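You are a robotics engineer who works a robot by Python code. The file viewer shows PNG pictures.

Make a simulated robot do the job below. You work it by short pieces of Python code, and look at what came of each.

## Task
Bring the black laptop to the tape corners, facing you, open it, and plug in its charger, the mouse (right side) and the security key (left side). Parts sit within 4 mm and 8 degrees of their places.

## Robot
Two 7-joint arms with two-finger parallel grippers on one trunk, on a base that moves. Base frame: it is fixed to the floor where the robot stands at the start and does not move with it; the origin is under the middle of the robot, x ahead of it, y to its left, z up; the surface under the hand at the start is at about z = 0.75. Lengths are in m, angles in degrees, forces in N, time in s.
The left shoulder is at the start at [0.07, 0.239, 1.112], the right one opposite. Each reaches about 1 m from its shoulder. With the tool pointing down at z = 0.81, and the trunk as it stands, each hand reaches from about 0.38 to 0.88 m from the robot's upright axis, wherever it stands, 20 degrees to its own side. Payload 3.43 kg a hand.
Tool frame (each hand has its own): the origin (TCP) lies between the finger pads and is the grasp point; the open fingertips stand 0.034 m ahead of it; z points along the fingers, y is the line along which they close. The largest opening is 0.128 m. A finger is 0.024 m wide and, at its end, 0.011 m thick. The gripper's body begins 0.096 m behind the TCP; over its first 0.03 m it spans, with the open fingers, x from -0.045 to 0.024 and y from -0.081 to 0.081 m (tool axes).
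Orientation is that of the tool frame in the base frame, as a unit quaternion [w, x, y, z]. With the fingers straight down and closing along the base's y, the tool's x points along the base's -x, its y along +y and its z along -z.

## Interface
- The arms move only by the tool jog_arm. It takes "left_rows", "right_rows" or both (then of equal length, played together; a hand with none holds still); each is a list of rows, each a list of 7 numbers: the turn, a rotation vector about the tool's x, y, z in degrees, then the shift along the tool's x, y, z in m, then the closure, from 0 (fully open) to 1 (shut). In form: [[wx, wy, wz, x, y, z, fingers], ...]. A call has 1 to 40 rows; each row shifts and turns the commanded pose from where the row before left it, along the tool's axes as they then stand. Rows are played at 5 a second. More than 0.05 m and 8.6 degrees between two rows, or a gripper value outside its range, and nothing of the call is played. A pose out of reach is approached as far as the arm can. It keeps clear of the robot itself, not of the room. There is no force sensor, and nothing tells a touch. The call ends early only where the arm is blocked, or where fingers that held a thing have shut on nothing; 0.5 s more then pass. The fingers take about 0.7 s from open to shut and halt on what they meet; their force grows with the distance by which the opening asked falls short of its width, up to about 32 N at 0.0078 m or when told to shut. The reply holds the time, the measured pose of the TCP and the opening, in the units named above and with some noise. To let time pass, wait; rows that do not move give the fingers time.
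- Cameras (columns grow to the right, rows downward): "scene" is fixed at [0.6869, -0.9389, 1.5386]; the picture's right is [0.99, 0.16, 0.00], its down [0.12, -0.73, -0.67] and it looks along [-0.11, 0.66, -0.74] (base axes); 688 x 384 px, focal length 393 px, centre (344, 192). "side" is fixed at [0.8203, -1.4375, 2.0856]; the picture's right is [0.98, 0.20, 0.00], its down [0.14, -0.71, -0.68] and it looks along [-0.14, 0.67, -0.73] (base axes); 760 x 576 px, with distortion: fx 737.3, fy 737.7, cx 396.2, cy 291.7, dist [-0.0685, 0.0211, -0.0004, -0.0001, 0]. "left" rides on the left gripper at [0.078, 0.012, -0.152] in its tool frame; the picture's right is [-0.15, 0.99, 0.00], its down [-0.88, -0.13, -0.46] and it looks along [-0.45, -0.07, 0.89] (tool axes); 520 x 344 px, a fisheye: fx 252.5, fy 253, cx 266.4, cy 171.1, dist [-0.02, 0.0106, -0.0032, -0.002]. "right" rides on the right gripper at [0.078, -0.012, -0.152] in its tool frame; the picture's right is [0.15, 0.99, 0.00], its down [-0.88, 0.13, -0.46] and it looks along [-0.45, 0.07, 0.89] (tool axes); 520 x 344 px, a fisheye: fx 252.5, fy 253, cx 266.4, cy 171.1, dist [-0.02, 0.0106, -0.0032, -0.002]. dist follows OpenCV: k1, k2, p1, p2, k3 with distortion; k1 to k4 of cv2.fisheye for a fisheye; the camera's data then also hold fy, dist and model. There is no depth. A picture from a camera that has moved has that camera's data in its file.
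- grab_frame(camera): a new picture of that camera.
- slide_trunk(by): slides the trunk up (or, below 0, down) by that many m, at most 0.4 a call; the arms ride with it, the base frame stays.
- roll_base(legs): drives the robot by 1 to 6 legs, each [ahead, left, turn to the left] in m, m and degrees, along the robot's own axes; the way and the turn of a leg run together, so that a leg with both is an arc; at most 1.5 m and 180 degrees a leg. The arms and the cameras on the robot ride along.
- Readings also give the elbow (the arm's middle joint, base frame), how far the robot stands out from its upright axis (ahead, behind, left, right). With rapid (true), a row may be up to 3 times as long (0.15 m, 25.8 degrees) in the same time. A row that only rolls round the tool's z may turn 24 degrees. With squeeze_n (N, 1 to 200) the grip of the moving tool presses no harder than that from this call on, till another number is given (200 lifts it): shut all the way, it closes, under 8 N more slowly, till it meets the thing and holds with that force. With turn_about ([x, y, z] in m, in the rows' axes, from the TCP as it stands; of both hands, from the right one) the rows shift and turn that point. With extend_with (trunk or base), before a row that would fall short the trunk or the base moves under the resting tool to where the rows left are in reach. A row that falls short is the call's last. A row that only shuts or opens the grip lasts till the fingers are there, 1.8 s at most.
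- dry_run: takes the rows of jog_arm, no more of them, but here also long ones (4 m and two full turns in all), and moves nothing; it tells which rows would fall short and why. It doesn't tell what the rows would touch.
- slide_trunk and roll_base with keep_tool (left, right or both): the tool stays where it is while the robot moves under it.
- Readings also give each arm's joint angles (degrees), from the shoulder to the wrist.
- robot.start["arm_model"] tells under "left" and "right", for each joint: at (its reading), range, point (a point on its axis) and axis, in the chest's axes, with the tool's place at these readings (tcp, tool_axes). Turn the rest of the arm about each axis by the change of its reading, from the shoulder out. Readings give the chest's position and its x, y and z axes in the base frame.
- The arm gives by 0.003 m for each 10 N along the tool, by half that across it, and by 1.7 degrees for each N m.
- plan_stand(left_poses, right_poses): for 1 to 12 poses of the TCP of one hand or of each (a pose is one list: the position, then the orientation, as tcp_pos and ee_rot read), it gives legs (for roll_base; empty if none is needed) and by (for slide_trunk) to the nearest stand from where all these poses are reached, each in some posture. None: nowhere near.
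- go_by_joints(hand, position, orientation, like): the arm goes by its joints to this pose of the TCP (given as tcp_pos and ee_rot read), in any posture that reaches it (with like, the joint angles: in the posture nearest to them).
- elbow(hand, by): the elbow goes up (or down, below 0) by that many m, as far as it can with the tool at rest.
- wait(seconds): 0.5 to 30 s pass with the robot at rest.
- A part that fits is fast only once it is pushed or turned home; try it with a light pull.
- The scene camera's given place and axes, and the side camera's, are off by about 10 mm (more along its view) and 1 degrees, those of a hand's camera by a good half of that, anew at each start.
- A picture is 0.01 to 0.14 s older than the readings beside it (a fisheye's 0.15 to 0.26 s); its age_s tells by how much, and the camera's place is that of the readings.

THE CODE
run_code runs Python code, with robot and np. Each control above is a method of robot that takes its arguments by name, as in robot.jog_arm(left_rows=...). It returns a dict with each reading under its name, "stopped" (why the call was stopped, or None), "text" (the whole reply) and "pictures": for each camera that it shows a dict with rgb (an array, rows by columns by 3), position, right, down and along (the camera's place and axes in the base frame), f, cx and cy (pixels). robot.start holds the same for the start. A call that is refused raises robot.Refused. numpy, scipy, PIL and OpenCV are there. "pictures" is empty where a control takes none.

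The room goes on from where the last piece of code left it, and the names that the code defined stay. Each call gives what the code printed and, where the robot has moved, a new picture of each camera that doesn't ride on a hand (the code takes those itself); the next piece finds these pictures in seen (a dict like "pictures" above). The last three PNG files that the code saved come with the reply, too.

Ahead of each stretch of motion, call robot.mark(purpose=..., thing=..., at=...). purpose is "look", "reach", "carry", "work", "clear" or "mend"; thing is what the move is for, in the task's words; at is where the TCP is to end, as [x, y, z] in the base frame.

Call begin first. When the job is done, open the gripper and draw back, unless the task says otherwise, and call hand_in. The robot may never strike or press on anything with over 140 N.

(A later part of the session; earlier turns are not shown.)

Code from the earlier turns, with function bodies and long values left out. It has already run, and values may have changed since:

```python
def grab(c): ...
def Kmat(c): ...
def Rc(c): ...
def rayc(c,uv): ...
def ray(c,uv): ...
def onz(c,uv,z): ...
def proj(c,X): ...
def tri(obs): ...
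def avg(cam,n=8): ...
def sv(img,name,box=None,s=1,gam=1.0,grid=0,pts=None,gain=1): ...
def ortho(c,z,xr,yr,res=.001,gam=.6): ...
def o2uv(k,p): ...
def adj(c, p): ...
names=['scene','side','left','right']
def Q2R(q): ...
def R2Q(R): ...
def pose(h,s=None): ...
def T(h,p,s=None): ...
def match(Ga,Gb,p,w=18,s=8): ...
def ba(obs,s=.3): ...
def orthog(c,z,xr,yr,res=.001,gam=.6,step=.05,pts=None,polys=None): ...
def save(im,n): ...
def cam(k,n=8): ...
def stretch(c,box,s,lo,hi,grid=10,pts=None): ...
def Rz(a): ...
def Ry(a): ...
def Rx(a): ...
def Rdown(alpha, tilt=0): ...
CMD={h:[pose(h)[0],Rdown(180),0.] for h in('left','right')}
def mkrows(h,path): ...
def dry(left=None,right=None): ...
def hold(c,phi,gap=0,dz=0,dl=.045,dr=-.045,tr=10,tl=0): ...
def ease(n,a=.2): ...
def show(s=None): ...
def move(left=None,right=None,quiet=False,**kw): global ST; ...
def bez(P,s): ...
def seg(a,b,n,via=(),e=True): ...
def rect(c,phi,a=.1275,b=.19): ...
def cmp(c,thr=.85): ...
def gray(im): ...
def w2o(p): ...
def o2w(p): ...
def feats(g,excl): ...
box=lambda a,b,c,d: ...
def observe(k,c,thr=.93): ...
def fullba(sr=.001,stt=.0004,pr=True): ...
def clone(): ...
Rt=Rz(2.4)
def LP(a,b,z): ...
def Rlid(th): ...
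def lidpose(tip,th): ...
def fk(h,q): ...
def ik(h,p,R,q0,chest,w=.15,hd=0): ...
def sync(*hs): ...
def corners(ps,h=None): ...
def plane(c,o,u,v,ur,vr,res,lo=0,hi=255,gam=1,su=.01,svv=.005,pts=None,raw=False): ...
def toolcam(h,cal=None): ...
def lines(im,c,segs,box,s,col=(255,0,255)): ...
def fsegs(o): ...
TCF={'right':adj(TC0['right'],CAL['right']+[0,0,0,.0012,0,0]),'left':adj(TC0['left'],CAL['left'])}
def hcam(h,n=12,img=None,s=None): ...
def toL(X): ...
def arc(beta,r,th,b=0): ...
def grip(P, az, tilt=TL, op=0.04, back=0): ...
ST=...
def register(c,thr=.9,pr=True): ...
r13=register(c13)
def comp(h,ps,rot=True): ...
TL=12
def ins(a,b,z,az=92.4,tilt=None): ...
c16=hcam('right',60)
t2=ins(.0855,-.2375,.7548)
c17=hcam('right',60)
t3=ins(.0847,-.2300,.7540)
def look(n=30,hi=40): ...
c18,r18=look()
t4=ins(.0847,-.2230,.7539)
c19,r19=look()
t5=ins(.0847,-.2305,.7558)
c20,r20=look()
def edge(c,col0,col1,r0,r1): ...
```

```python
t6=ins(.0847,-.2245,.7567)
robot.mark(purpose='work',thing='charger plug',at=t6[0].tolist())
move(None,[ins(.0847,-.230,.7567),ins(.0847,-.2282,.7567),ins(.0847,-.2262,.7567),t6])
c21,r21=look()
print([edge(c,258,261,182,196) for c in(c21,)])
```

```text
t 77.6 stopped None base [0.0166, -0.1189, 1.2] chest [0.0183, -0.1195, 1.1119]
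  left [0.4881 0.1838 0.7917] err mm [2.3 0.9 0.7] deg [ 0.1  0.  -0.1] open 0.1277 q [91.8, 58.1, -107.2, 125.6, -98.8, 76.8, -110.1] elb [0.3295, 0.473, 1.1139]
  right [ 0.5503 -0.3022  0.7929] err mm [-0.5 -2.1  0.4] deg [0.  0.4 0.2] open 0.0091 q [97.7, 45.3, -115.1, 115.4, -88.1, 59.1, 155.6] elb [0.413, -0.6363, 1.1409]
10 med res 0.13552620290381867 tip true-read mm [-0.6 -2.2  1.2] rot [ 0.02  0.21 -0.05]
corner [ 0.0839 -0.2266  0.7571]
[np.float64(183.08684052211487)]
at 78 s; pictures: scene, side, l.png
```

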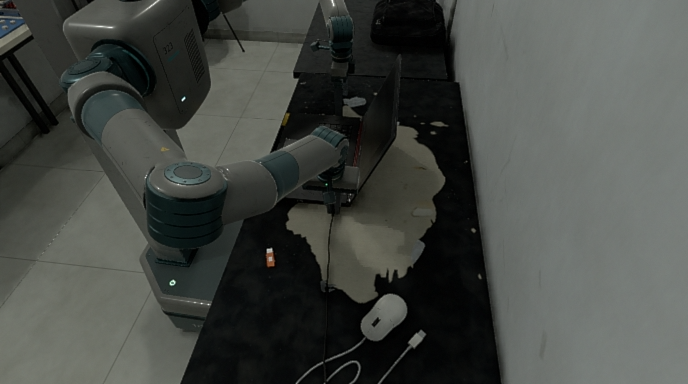

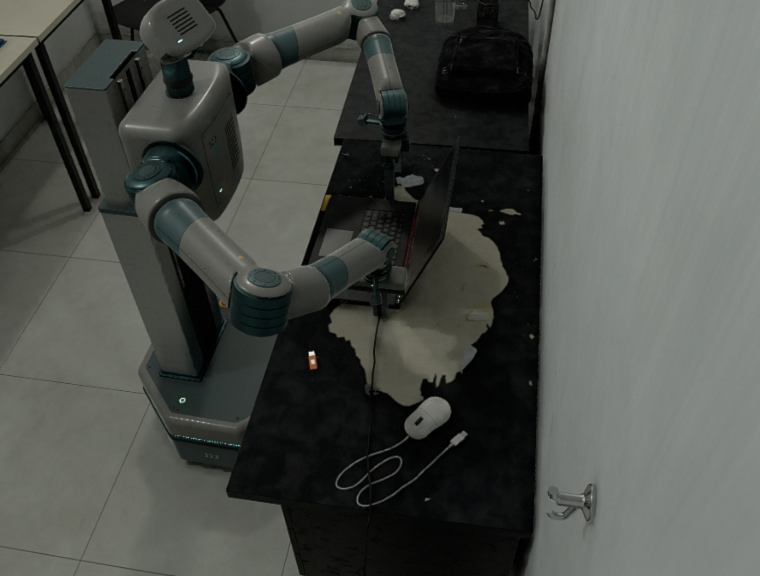

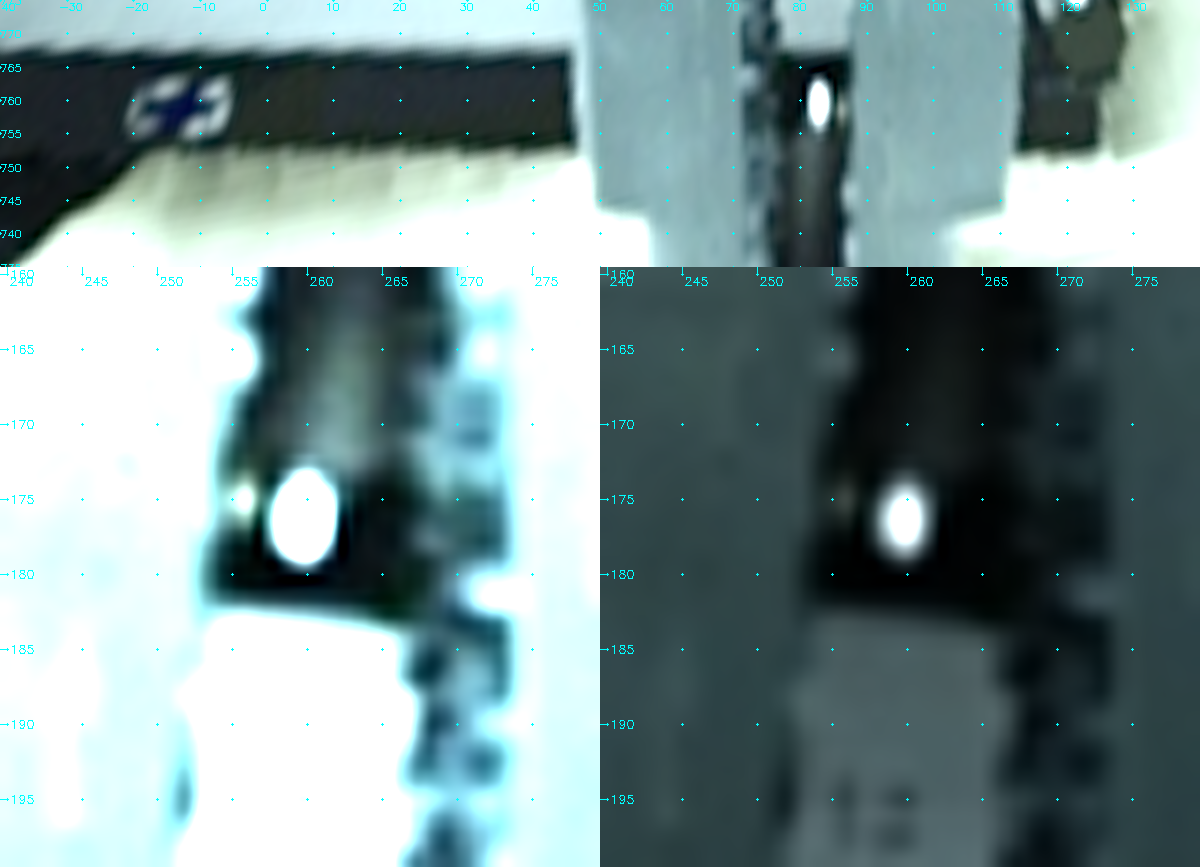

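```python
t7=ins(.0847,-.2115,.7566)
robot.mark(purpose='work',thing='charger plug',at=t7[0].tolist())
move(None,seg(CMD['right'],t7,7,e=False))
c22,r22=look()
print([edge(c,258,261,172,186) for c in(c22,)])
sv(c22,'r',None,2,.55)
```

```text
t 79.2 stopped None base [0.0166, -0.119, 1.2] chest [0.0187, -0.1213, 1.1128]
  left [0.488  0.1836 0.7919] err mm [2.2 0.7 0.9] deg [0.2 0.  0. ] open 0.1272 q [91.8, 58.1, -107.2, 125.5, -98.8, 76.9, -110.1] elb [0.3295, 0.473, 1.1139]
  right [ 0.5511 -0.2941  0.7921] err mm [ 0.8 -7.  -0.3] deg [-0.9  0.8  0.2] open 0.0091 q [97.7, 43.8, -114.9, 115.1, -88.2, 59.9, 156.9] elb [0.4208, -0.6274, 1.1401]
8 med res 0.21275969746179157 tip true-read mm [-1.2 -3.6  2.1] rot [-0.02  0.11  0.03]
corner [ 0.0847 -0.2191  0.7564]
[np.float64(177.23978517208357)]
at 79 s; pictures: scene, side, l.png, r.png
```

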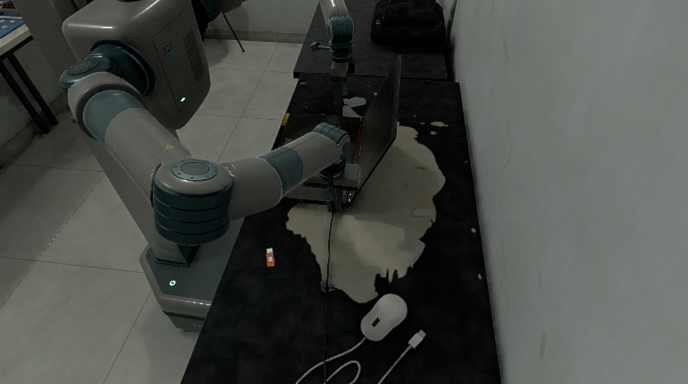

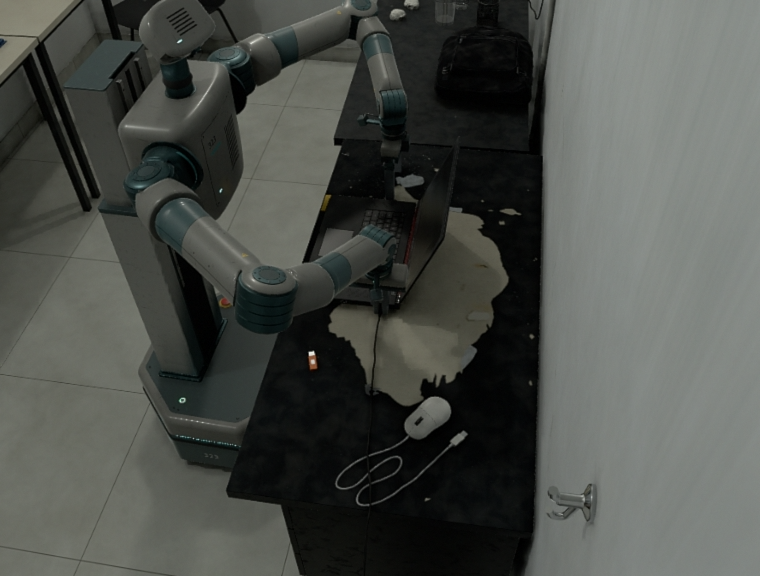

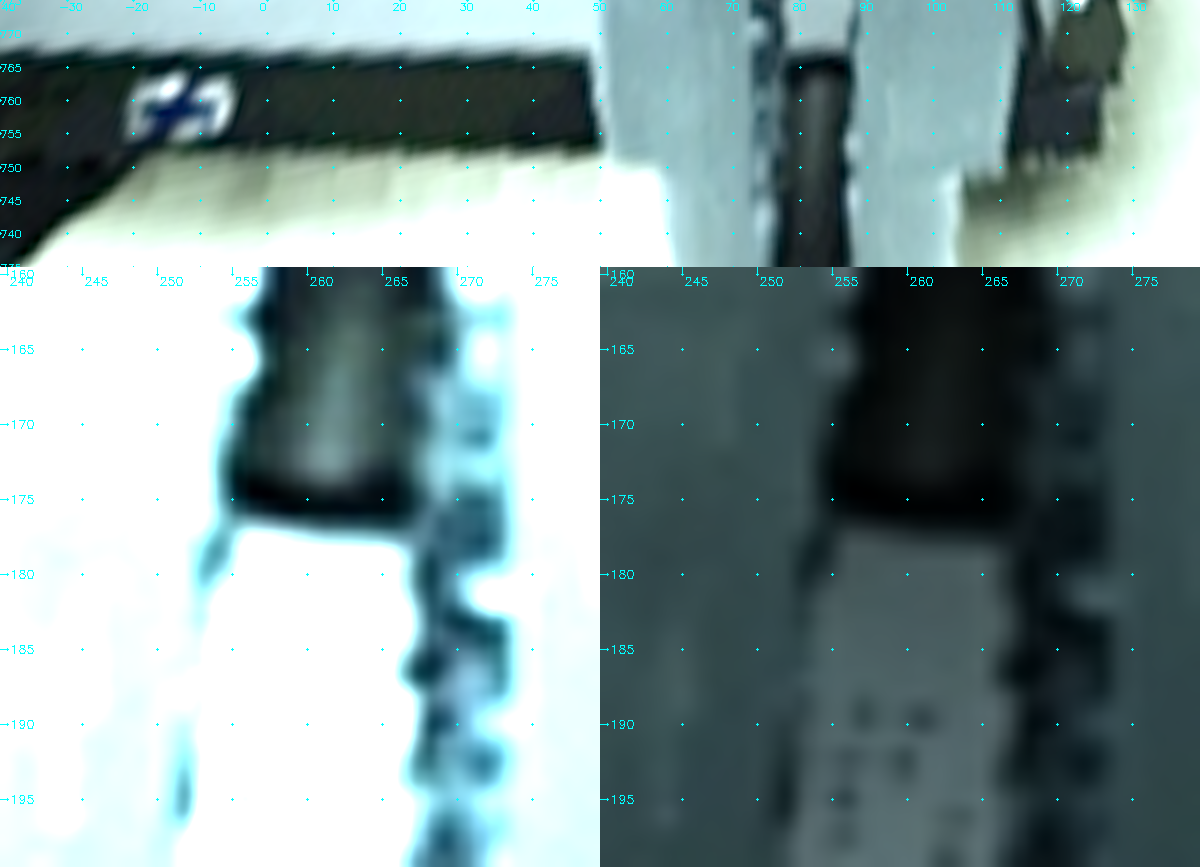

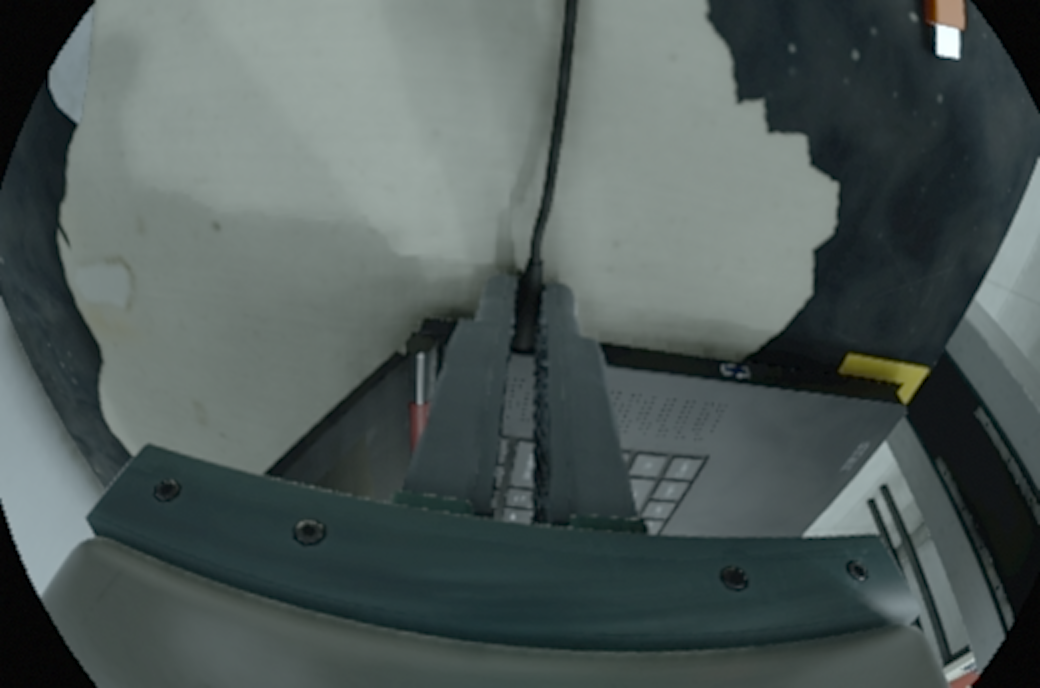

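```python
move(None,[ins(.0847,-.2105,.7566),ins(.0847,-.2095,.7566)])
c=hcam('right',20);print('pressed',edge(c,258,261,175,186))
move(None,[ins(.0847,b,.7566) for b in(-.213,-.217,-.2195,-.2205)])
c23,r23=look(20);print('pulled',edge(c23,258,261,175,186))
```

```text
t 79.8 stopped None base [0.0166, -0.1189, 1.2] chest [0.0188, -0.1215, 1.1128]
  left [0.4877 0.184  0.792 ] err mm [1.9 1.1 1. ] deg [0.5 0.  0. ] open 0.1272 q [91.8, 58.1, -107.2, 125.6, -98.8, 77.0, -110.2] elb [0.3295, 0.473, 1.1139]
  right [ 0.5511 -0.2941  0.7933] err mm [ 0.9 -9.   0.9] deg [-1.1  0.6  0. ] open 0.0091 q [97.7, 43.6, -114.9, 115.1, -88.4, 60.0, 157.2] elb [0.4228, -0.6252, 1.1433]
pressed 176.58992643024075
t 80.9 stopped None base [0.0166, -0.1186, 1.2] chest [0.0188, -0.1198, 1.1124]
  left [0.4862 0.1841 0.7915] err mm [0.4 1.2 0.5] deg [0.1 0.  0. ] open 0.1277 q [91.8, 58.1, -107.2, 125.6, -98.7, 76.8, -110.2] elb [0.3295, 0.4712, 1.1089]
  right [ 0.5503 -0.2943  0.7921] err mm [-0.4  1.8 -0.3] deg [0.2 0.5 0.4] open 0.0091 q [97.3, 44.7, -114.6, 115.2, -88.2, 59.1, 155.9] elb [0.4175, -0.6321, 1.1389]
8 med res 0.19776427762540294 tip true-read mm [ 0.  -2.3  1.9] rot [-0.01  0.14 -0.09]
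corner [ 0.0841 -0.2186  0.7563]
pulled 176.69875151387762
at 81 s; pictures: scene, side, l.png
```

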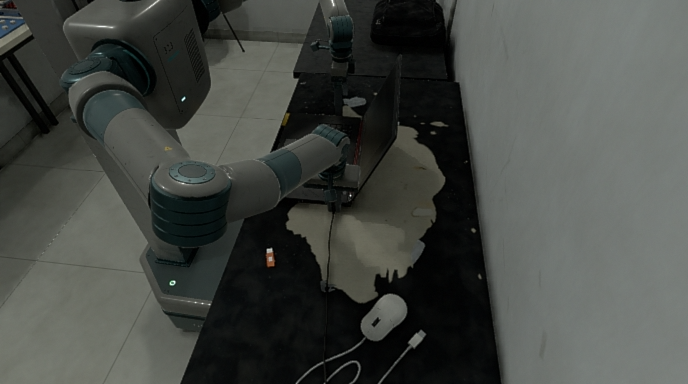

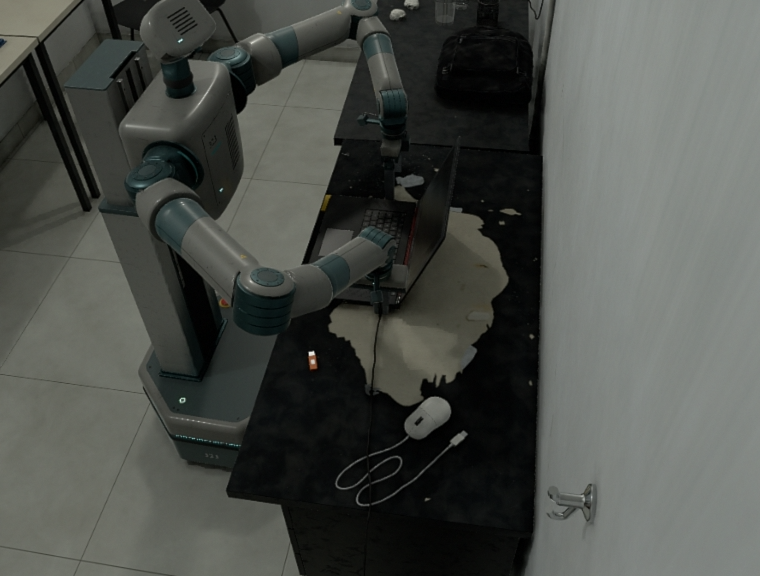

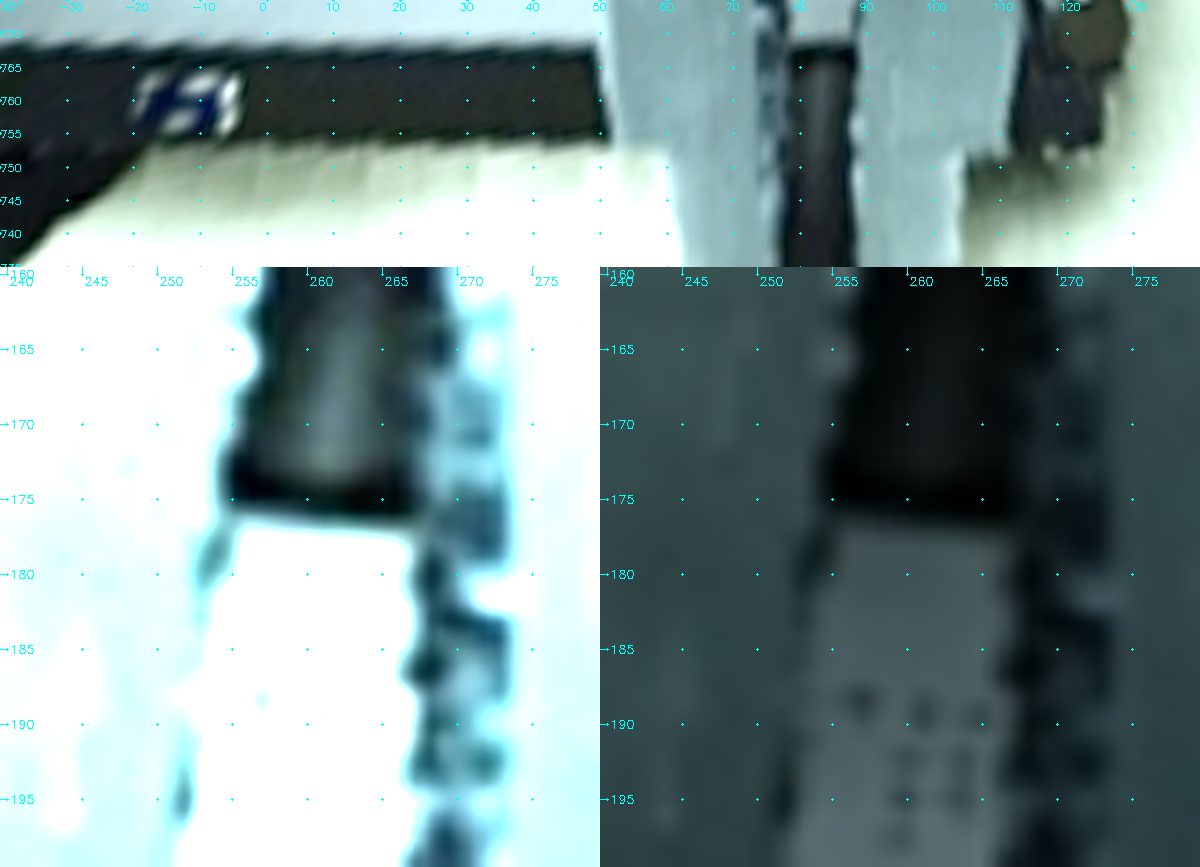

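```python
move(None,[ins(.0847,b,.7566) for b in(-.2215,-.2222)])
c24,r24=look(20);print('pulled',edge(c24,258,261,175,186))
```

```text
t 81.6 stopped None base [0.0166, -0.1188, 1.2] chest [0.0189, -0.1191, 1.1141]
  left [0.4863 0.1841 0.7914] err mm [0.5 1.2 0.4] deg [0.1 0.  0. ] open 0.1276 q [91.6, 58.1, -107.2, 125.6, -98.9, 76.7, -110.2] elb [0.3297, 0.4731, 1.1088]
  right [ 0.5503 -0.2944  0.792 ] err mm [-0.4  3.4 -0.4] deg [0.3 0.6 0.5] open 0.0091 q [97.8, 44.5, -115.7, 115.2, -88.0, 58.1, 155.7] elb [0.4185, -0.6327, 1.1455]
9 med res 0.15144363266713867 tip true-read mm [ 0.2 -2.3  1.5] rot [-0.02  0.09 -0.18]
corner [ 0.0841 -0.2186  0.7562]
pulled 176.68599029209304
at 82 s; pictures: scene, side, l.png
```

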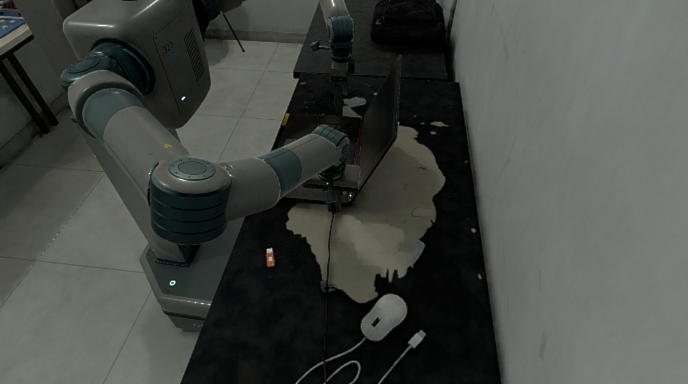

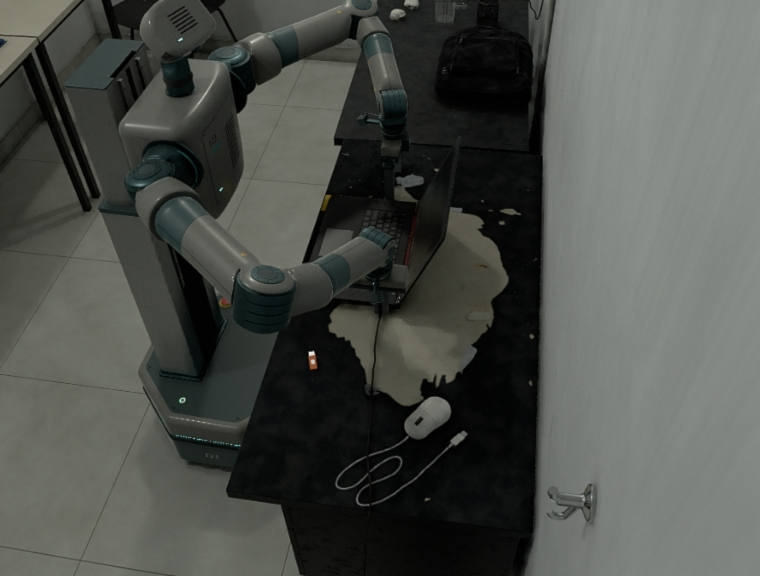

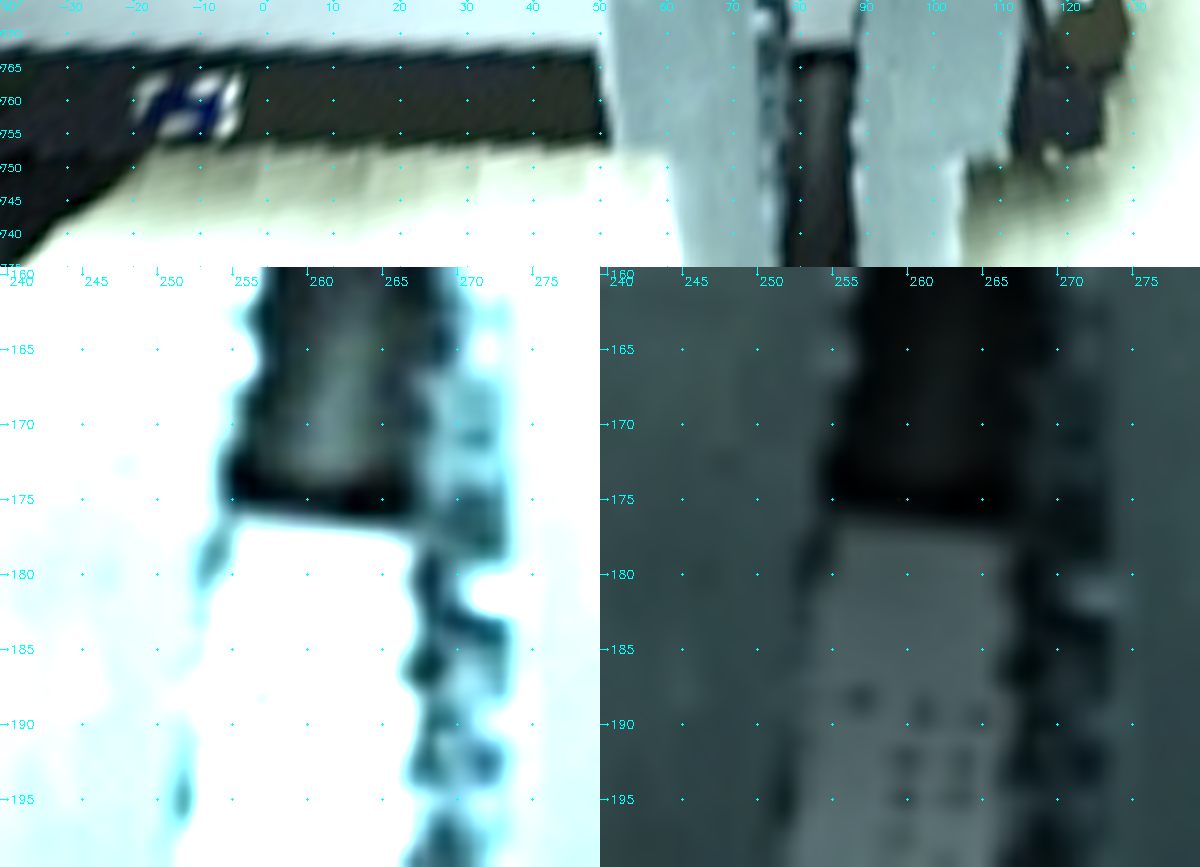

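```python
OP=.032;go=1-OP/.128
n0=ins(.0847,-.2188,.7566)
robot.mark(purpose='clear',thing='charger plug',at=(n0[0]+[0,-.02,.05]).tolist())
move(None,[n0,(n0[0],n0[1],go)],quiet=True)
az=58;d=Rz(az)[:,0];Pf=np.array([.7845,-.600,0])
pg=grip(Pf-d*.029+[0,0,.778],az,TL,OP)
Rp=seg(CMD['right'],pg,19,via=[n0[0]+[0,-.02,.12],pg[0]+[0,0,.13]])
r=dry(None,Rp+[grip(Pf-d*.027+[0,0,.75],az,TL,OP)])
print(np.array([p[0] for p in Rp]))
if 'every row' in r['text']:
    robot.mark(purpose='reach',thing='mouse plug',at=pg[0].tolist())
    move(None,Rp)
    c25=hcam('right',20);r25=register(c25);C25={k:cam(k,12) for k in names[:2]}
    sv(c25,'r',None,2,.55)
    save(np.hstack([orthog(c,.757,(.72,.82),(-.66,-.57),.0002,step=.02,gam=.8,pts=[Pf,Pf-d*.027]) for c in(c25,r13,C25['scene'])]),'s')
```

```text
every row is in reach
[[ 0.5508 -0.2956  0.7981]
 [ 0.5521 -0.2993  0.8093]
 [ 0.5565 -0.3079  0.8249]
 [ 0.5657 -0.3234  0.8427]
 [ 0.5783 -0.3434  0.8583]
 [ 0.5938 -0.3669  0.8714]
 [ 0.6114 -0.3931  0.882 ]
 [ 0.6307 -0.4212  0.89  ]
 [ 0.6509 -0.4503  0.8952]
 [ 0.6713 -0.4796  0.8977]
 [ 0.6915 -0.5083  0.8972]
 [ 0.7108 -0.5355  0.8937]
 [ 0.7284 -0.5603  0.887 ]
 [ 0.7439 -0.582   0.8772]
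 [ 0.7565 -0.5996  0.864 ]
 [ 0.7657 -0.6124  0.8473]
 [ 0.7701 -0.6185  0.8317]
 [ 0.7714 -0.6204  0.82  ]
 [ 0.7716 -0.6206  0.8138]]
t 86.6 stopped None base [0.0166, -0.1189, 1.2] chest [0.0189, -0.1197, 1.1134]
  left [0.4864 0.1839 0.7916] err mm [0.6 1.  0.6] deg [0.2 0.  0. ] open 0.1275 q [91.7, 58.2, -107.2, 125.7, -98.8, 76.9, -110.2] elb [0.3263, 0.4697, 1.1104]
  right [ 0.7722 -0.6188  0.8133] err mm [ 0.6  1.8 -0.5] deg [0.1 0.3 0.3] open 0.0317 q [92.0, 46.0, -109.8, 48.5, -65.9, 70.9, 120.6] elb [0.4147, -0.6403, 1.113]
14 med res 0.08949044003607298 tip true-read mm [-1.7 -3.1  2.7] rot [-0.11 -0.14  0.13]
at 87 s; pictures: scene, side, r.png, s.png
```

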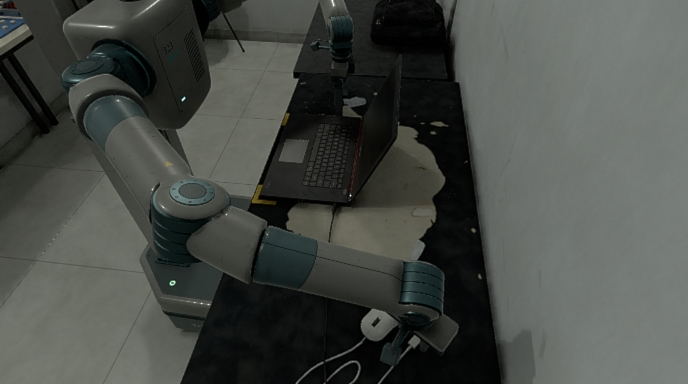

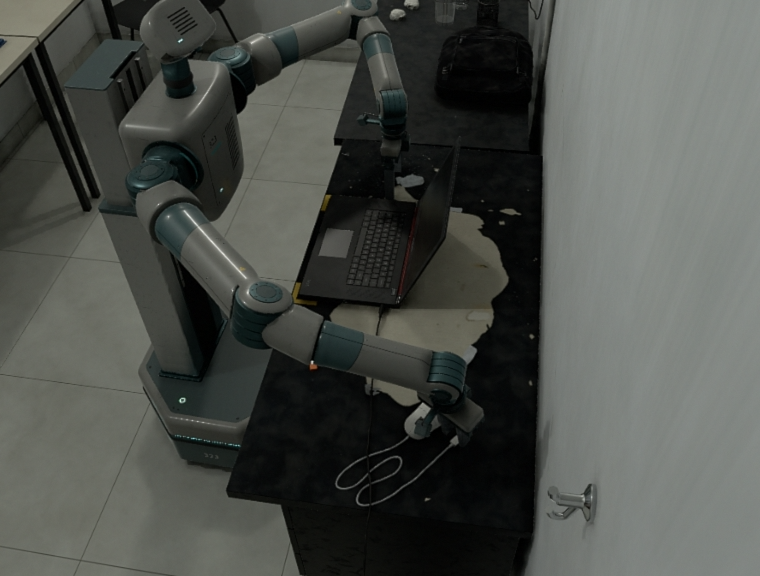

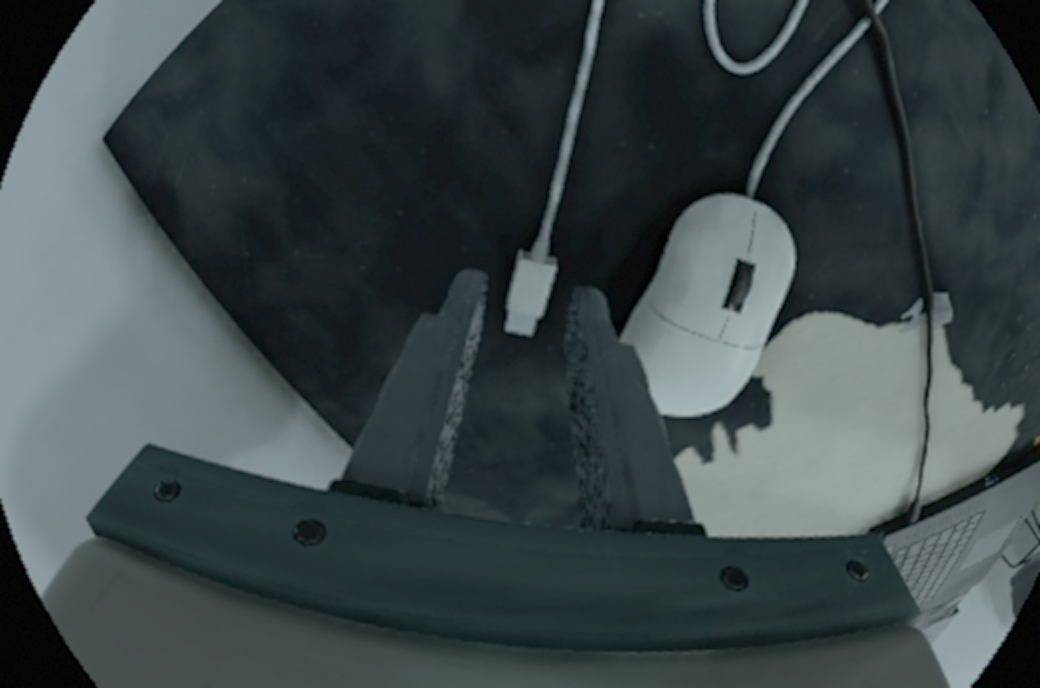

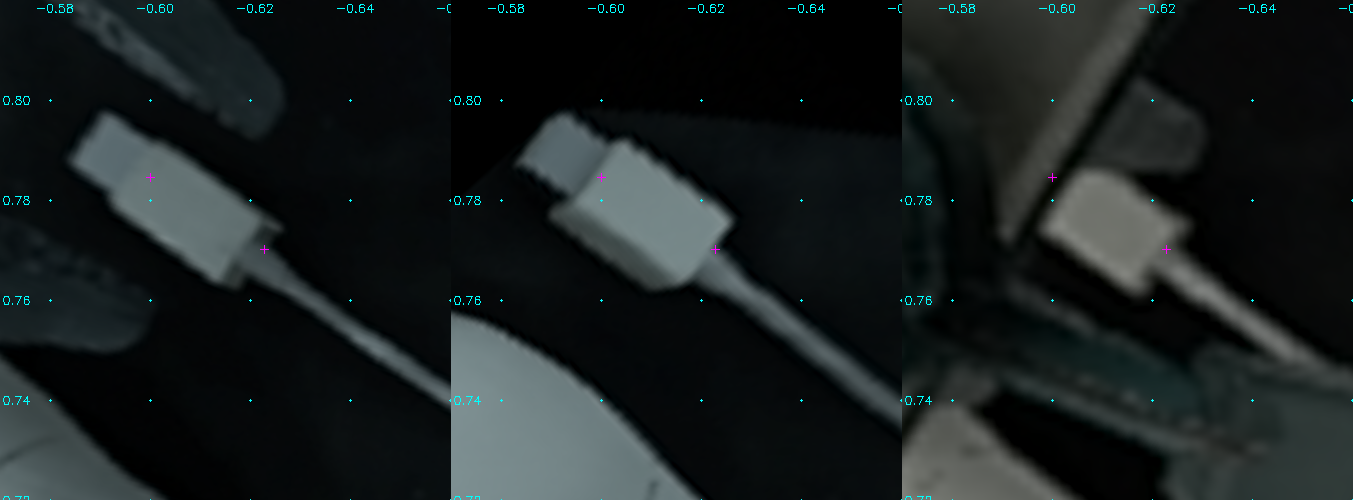

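```python
az=56;d=Rz(az)[:,0];Pf=np.array([.786,-.597,0])
g0=grip(Pf-d*.027+[0,0,.7492],az,TL,.028)
robot.mark(purpose='reach',thing='mouse plug',at=g0[0].tolist())
move(None,seg(CMD['right'],g0,6))
c26=hcam('right',16);r26=register(c26);print(T('right',[.012,0,.034]),Pf-d*.027)
bx=(215,100,315,200)
save(np.hstack([sv(c26,None,bx,6,.6,10),orthog(c26,.7555,(.72,.84),(-.66,-.57),.0002,step=.02,pts=[T('right',[x,0,.034]) for x in(-.012,.012)])[:600]]),'s')
```

```text
t 88.3 stopped None base [0.0166, -0.1189, 1.2] chest [0.0185, -0.1195, 1.1134]
  left [0.4863 0.1838 0.7916] err mm [0.5 0.9 0.6] deg [0.2 0.  0. ] open 0.1275 q [91.7, 58.1, -107.2, 125.6, -98.8, 76.9, -110.2] elb [0.3285, 0.4751, 1.1112]
  right [ 0.775  -0.6144  0.7868] err mm [1.5 1.1 1.8] deg [0.1 0.1 0. ] open 0.0295 q [89.6, 45.5, -109.8, 48.6, -66.1, 67.9, 122.8] elb [0.417, -0.6375, 1.0993]
9 med res 0.0861971066400713 tip true-read mm [-3.1 -1.7 -0.8] rot [0.03 0.06 0.17]
[ 0.7723 -0.6182  0.751 ] [ 0.7709 -0.6194  0.    ]
at 88 s; pictures: scene, side, s.png
```

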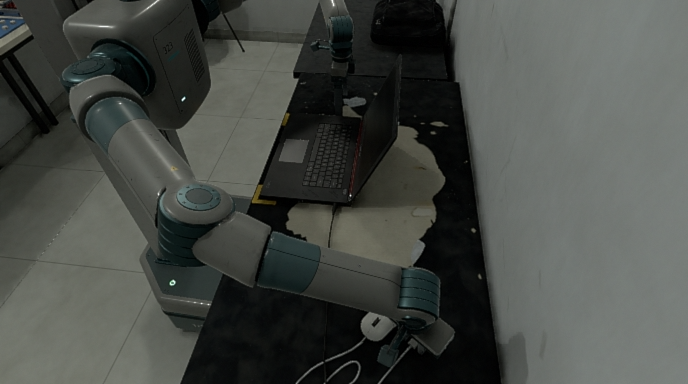

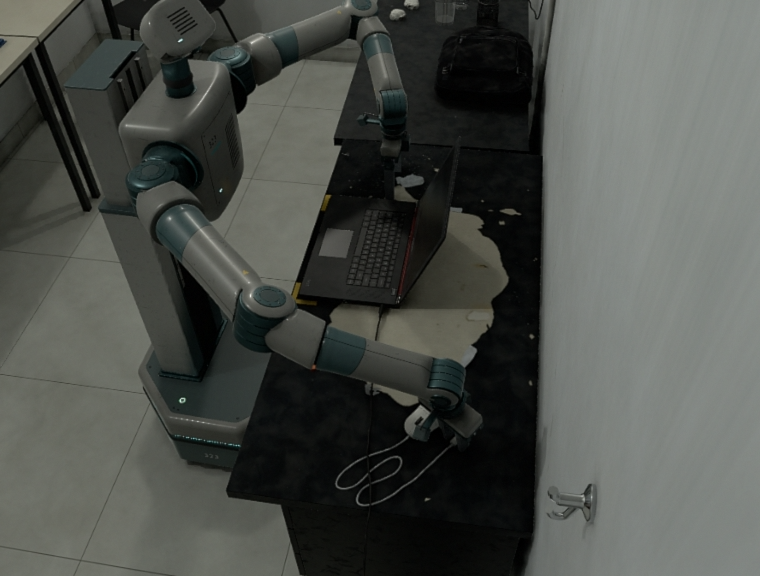

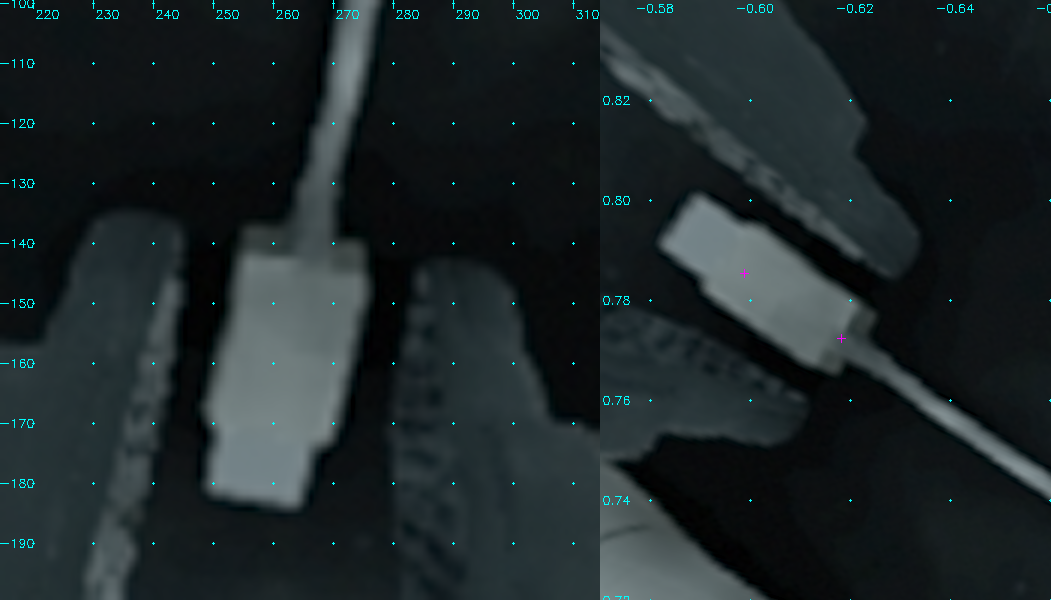

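```python
p,R,g=CMD['right']
move(None,[(p,R,1),(p,R,1)])
c27=hcam('right',16);r27=register(c27)
t1=ins(-.0115,-.257,.761)
P0=CMD['right']
S=ease(30)
Rp=[(bez([P0[0],P0[0]+[-.01,-.02,.11],[.56,-.66,.87],[.49,-.45,.81],t1[0]],s),Rdown(236+36.4*s,-TL),1.) for s in S]
r=dry(None,Rp+[ins(-.0115,-.21,.758)])
if 'every row' in r['text'] and ST['right_opening']>.012:
    robot.mark(purpose='carry',thing='mouse plug',at=t1[0].tolist())
    move(None,Rp)
    c28=hcam('right',30);r28=register(c28);print(toL(T('right',[.012,0,.034])))
    sv(c28,'r',None,2,.55)
    bx=(225,130,295,215)
    save(np.hstack([sv(c,None,bx,9,.5,10,gain=1.5) for c in(c27,c28)]),'s')
```

```text
t 89.0 stopped None base [0.0166, -0.1189, 1.2] chest [0.0186, -0.1196, 1.1134]
  left [0.4864 0.1838 0.7916] err mm [0.6 0.9 0.6] deg [0.2 0.  0. ] open 0.1275 q [91.7, 58.1, -107.2, 125.6, -98.8, 76.8, -110.2] elb [0.3274, 0.4745, 1.1107]
  right [ 0.7753 -0.614   0.7867] err mm [1.8 1.5 1.7] deg [-0.1  0.1  0. ] open 0.0151 q [89.6, 45.5, -109.9, 48.8, -66.3, 67.8, 123.0] elb [0.417, -0.6375, 1.0993]
10 med res 0.14920405077643295 tip true-read mm [-3.1 -1.8 -0.8] rot [ 0.04 -0.05  0.13]
every row is in reach
t 95.6 stopped None base [0.0166, -0.1189, 1.2] chest [0.0183, -0.1207, 1.1163]
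  left [0.4864 0.1839 0.7915] err mm [0.6 1.  0.5] deg [0.1 0.1 0. ] open 0.1276 q [91.5, 58.1, -107.3, 125.5, -99.0, 76.6, -110.2] elb [0.3291, 0.4725, 1.111]
  right [ 0.4551 -0.3346  0.7966] err mm [-1.   2.  -0.2] deg [ 0.   0.2 -0.1] open 0.015 q [96.4, 55.7, -114.9, 132.3, -97.3, 61.6, 164.6] elb [0.361, -0.6919, 1.1334]
5 med res 0.08097212181303348 tip true-read mm [ 0.8 -3.2  0.9] rot [-0.02  0.38 -0.53]
[-0.0126 -0.255   0.7608]
at 96 s; pictures: scene, side, r.png, s.png
```

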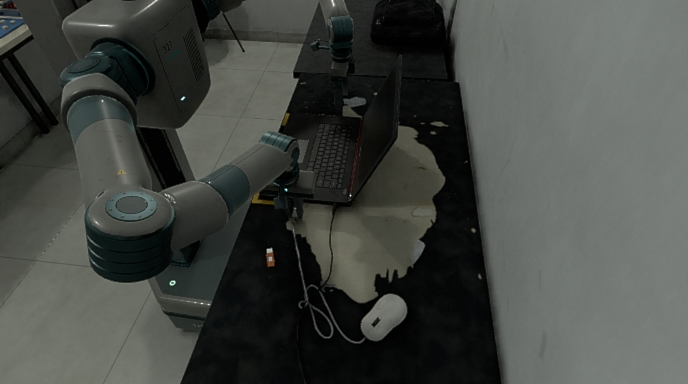

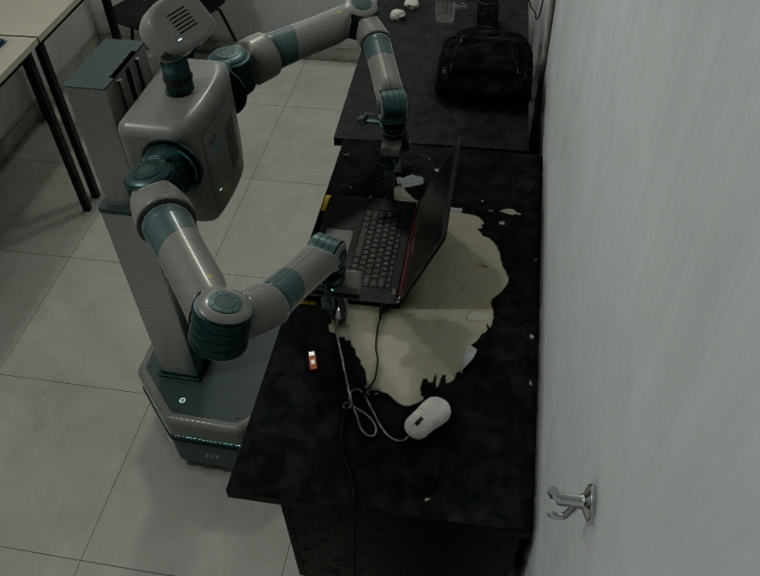

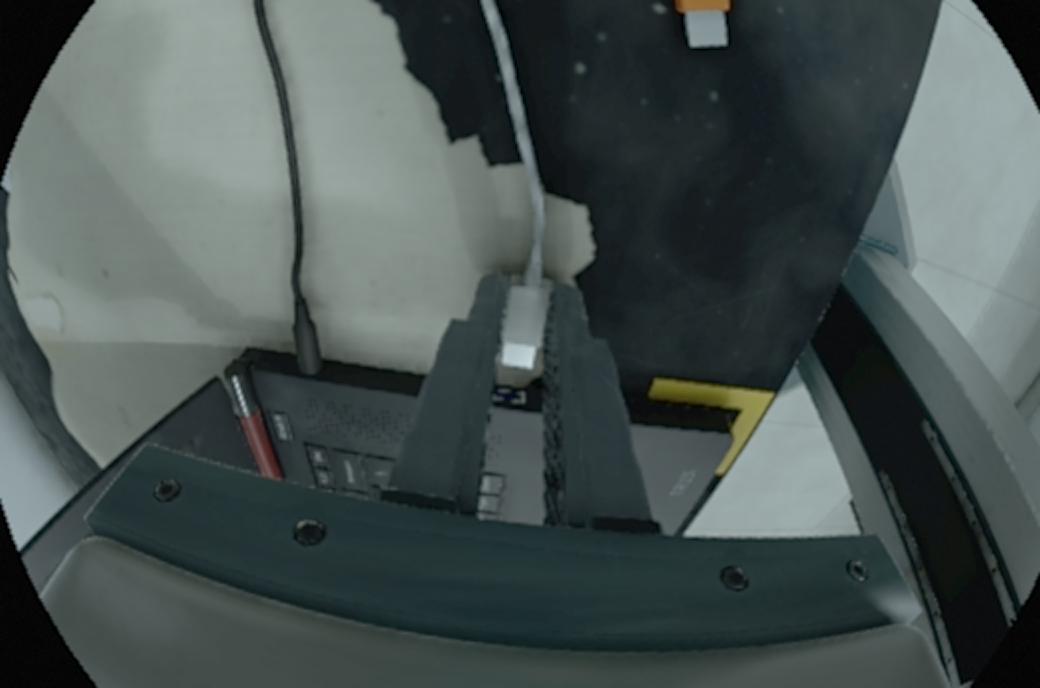

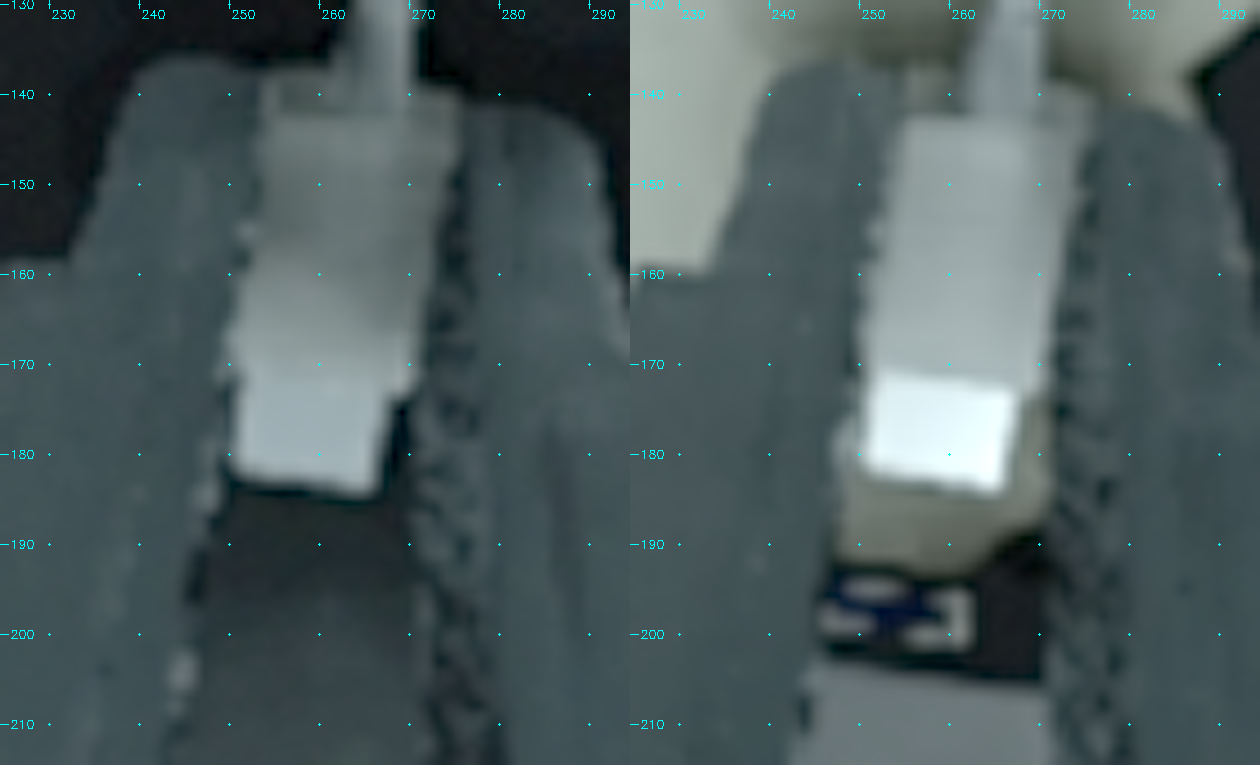

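```python
def pcam(h,ps,img=None):
    c=dict(TCF[h]);p,R=ps[0],ps[1];c['rgb']=img;c['position']=p+R@c['position']
    for k in('right','down','along'): c[k]=R@c[k]
    c['pose']=(p,R);return c
def onb(c,uv,b):
    d=ray(c,uv)[0];n=Rt[:,1];t=(LP(0,b,0)-c['position'])@n/(d@n);return toL(c['position']+t*d)
for n,c,ps,b,r0 in(('16',c16,ins(.081,-.258,.760),-.1938,200),('17',c17,t2,-.1938,190),('18',c18,t3,-.1938,185),('20',c20,t5,-.1938,184),('23',c23,ins(.0847,-.2185,.7566),-.1928,175),('28',c28,t1,-.1930,202)):
    e=edge(c,258,261,r0,r0+9);print(n,round(e,2),'cmd',onb(pcam('right',ps),(259,e),b),'read',onb(c,(259,e),b))
cc=pcam('right',t1)
print('port',onb(cc,(253.6,197.7),-.193),'tip',toL(onz(cc,(257.9,183.2),.761+.0028+.00225)))
e1=edge(c28,180,183,186,198);e2=edge(c28,335,338,208,220);print(toL(onz(cc,(181,e1),.768)),toL(onz(cc,(336,e2),.768)))
print([toL(onz(cc,p,.766)) for p in((250.3,182.2),(265.6,184.3),(251.2,171),(267.5,172.7))])
```

```text
16 205.62 cmd [ 0.0773 -0.1938  0.7674] read [ 0.0768 -0.1938  0.7694]
17 193.52 cmd [ 0.0841 -0.1938  0.7681] read [ 0.085  -0.1938  0.769 ]
18 188.41 cmd [ 0.0841 -0.1938  0.7693] read [ 0.0839 -0.1938  0.7713]
20 187.44 cmd [ 0.0841 -0.1938  0.7695] read [ 0.0835 -0.1938  0.7728]
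23 176.7 cmd [ 0.0856 -0.1928  0.7702] read [ 0.0849 -0.1928  0.7699]
28 205.02 cmd [-0.0151 -0.193   0.7678] read [-0.0159 -0.193   0.7697]
port [-0.0096 -0.193   0.7596] tip [-0.011  -0.2169  0.7661]
[ 0.0565 -0.1924  0.768 ] [-0.0874 -0.1935  0.768 ]
[array([-0.0046, -0.2168,  0.766 ]), array([-0.0175, -0.2169,  0.766 ]), array([-0.0041, -0.2288,  0.766 ]), array([-0.0172, -0.2294,  0.766 ])]
at 96 s; pictures: none, as the robot has not moved
```

```python
u2=ins(-.0100,-.2395,.7581,92.7)
robot.mark(purpose='carry',thing='mouse plug',at=u2[0].tolist())
move(None,seg(CMD['right'],u2,5))
def look2(ps,r0=186):
    c=hcam('right',30);print('corner',toL(T('right',[.012,0,.034])))
    e=edge(c,258,261,r0,r0+10);print('edge',e,onb(pcam('right',ps),(259,e),-.193))
    save(np.hstack([stretch(c,(238,162,278,202),15,0,30,5),stretch(c,(238,162,278,202),15,0,200,5)]),'l');return c
c29=look2(u2,190)
```

```text
t 97.0 stopped None base [0.0166, -0.1189, 1.2] chest [0.0192, -0.1182, 1.1125]
  left [0.4864 0.1839 0.7915] err mm [0.6 1.  0.5] deg [0.1 0.1 0. ] open 0.1276 q [91.8, 58.1, -107.2, 125.6, -98.7, 76.9, -110.3] elb [0.3288, 0.4706, 1.1131]
  right [ 0.4571 -0.3156  0.7929] err mm [ 0.3  3.4 -1. ] deg [ 0.   0.2 -0.4] open 0.015 q [97.0, 52.7, -115.6, 132.3, -97.8, 60.6, 167.8] elb [0.3758, -0.6785, 1.1338]
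corner [-0.0098 -0.2361  0.7571]
edge 193.01384444324398 [-0.0118 -0.193   0.7679]
at 97 s; pictures: scene, side, l.png
```

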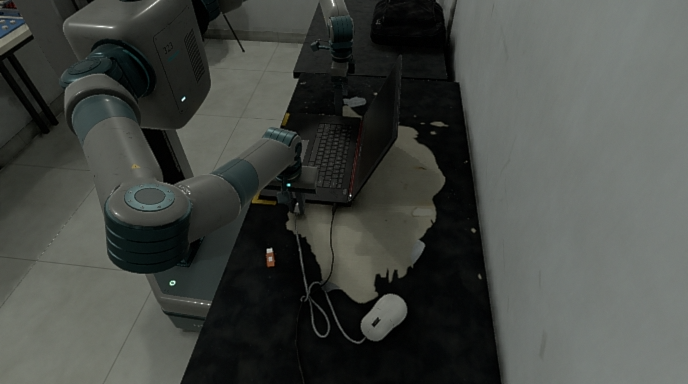

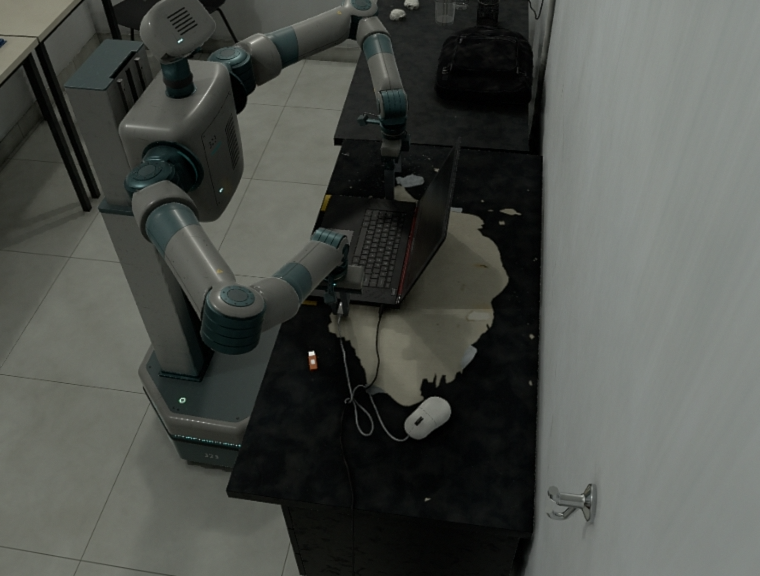

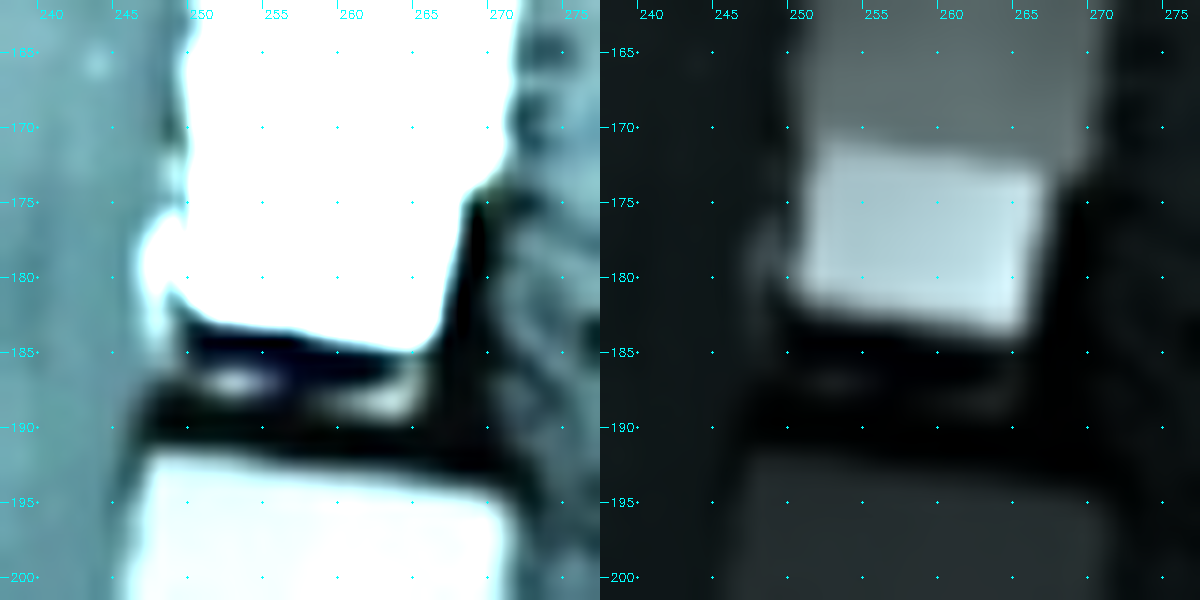

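```python
u3=ins(-.0095,-.2295,.7581,92.7)
robot.mark(purpose='work',thing='mouse plug',at=u3[0].tolist())
move(None,[ins(-.0095,b,.7581,92.7) for b in(-.238,-.236,-.234,-.2325,-.231,-.2295)])
c30=look2(u3,184)
```

```text
t 98.6 stopped None base [0.0166, -0.119, 1.2] chest [0.0184, -0.1203, 1.1127]
  left [0.4864 0.1837 0.7917] err mm [0.6 0.8 0.7] deg [ 0.3  0.  -0.1] open 0.1272 q [91.8, 58.1, -107.2, 125.6, -98.7, 76.9, -110.2] elb [0.3288, 0.4706, 1.1131]
  right [ 0.4573 -0.3099  0.7944] err mm [ 0.4 -0.9  0.5] deg [-0.7  0.1  0. ] open 0.015 q [96.9, 51.1, -115.2, 132.3, -98.3, 61.4, 169.2] elb [0.3853, -0.6687, 1.1345]
corner [-0.0092 -0.2308  0.7587]
edge 186.63085812449242 [-0.0102 -0.193   0.771 ]
at 99 s; pictures: scene, side, l.png
```

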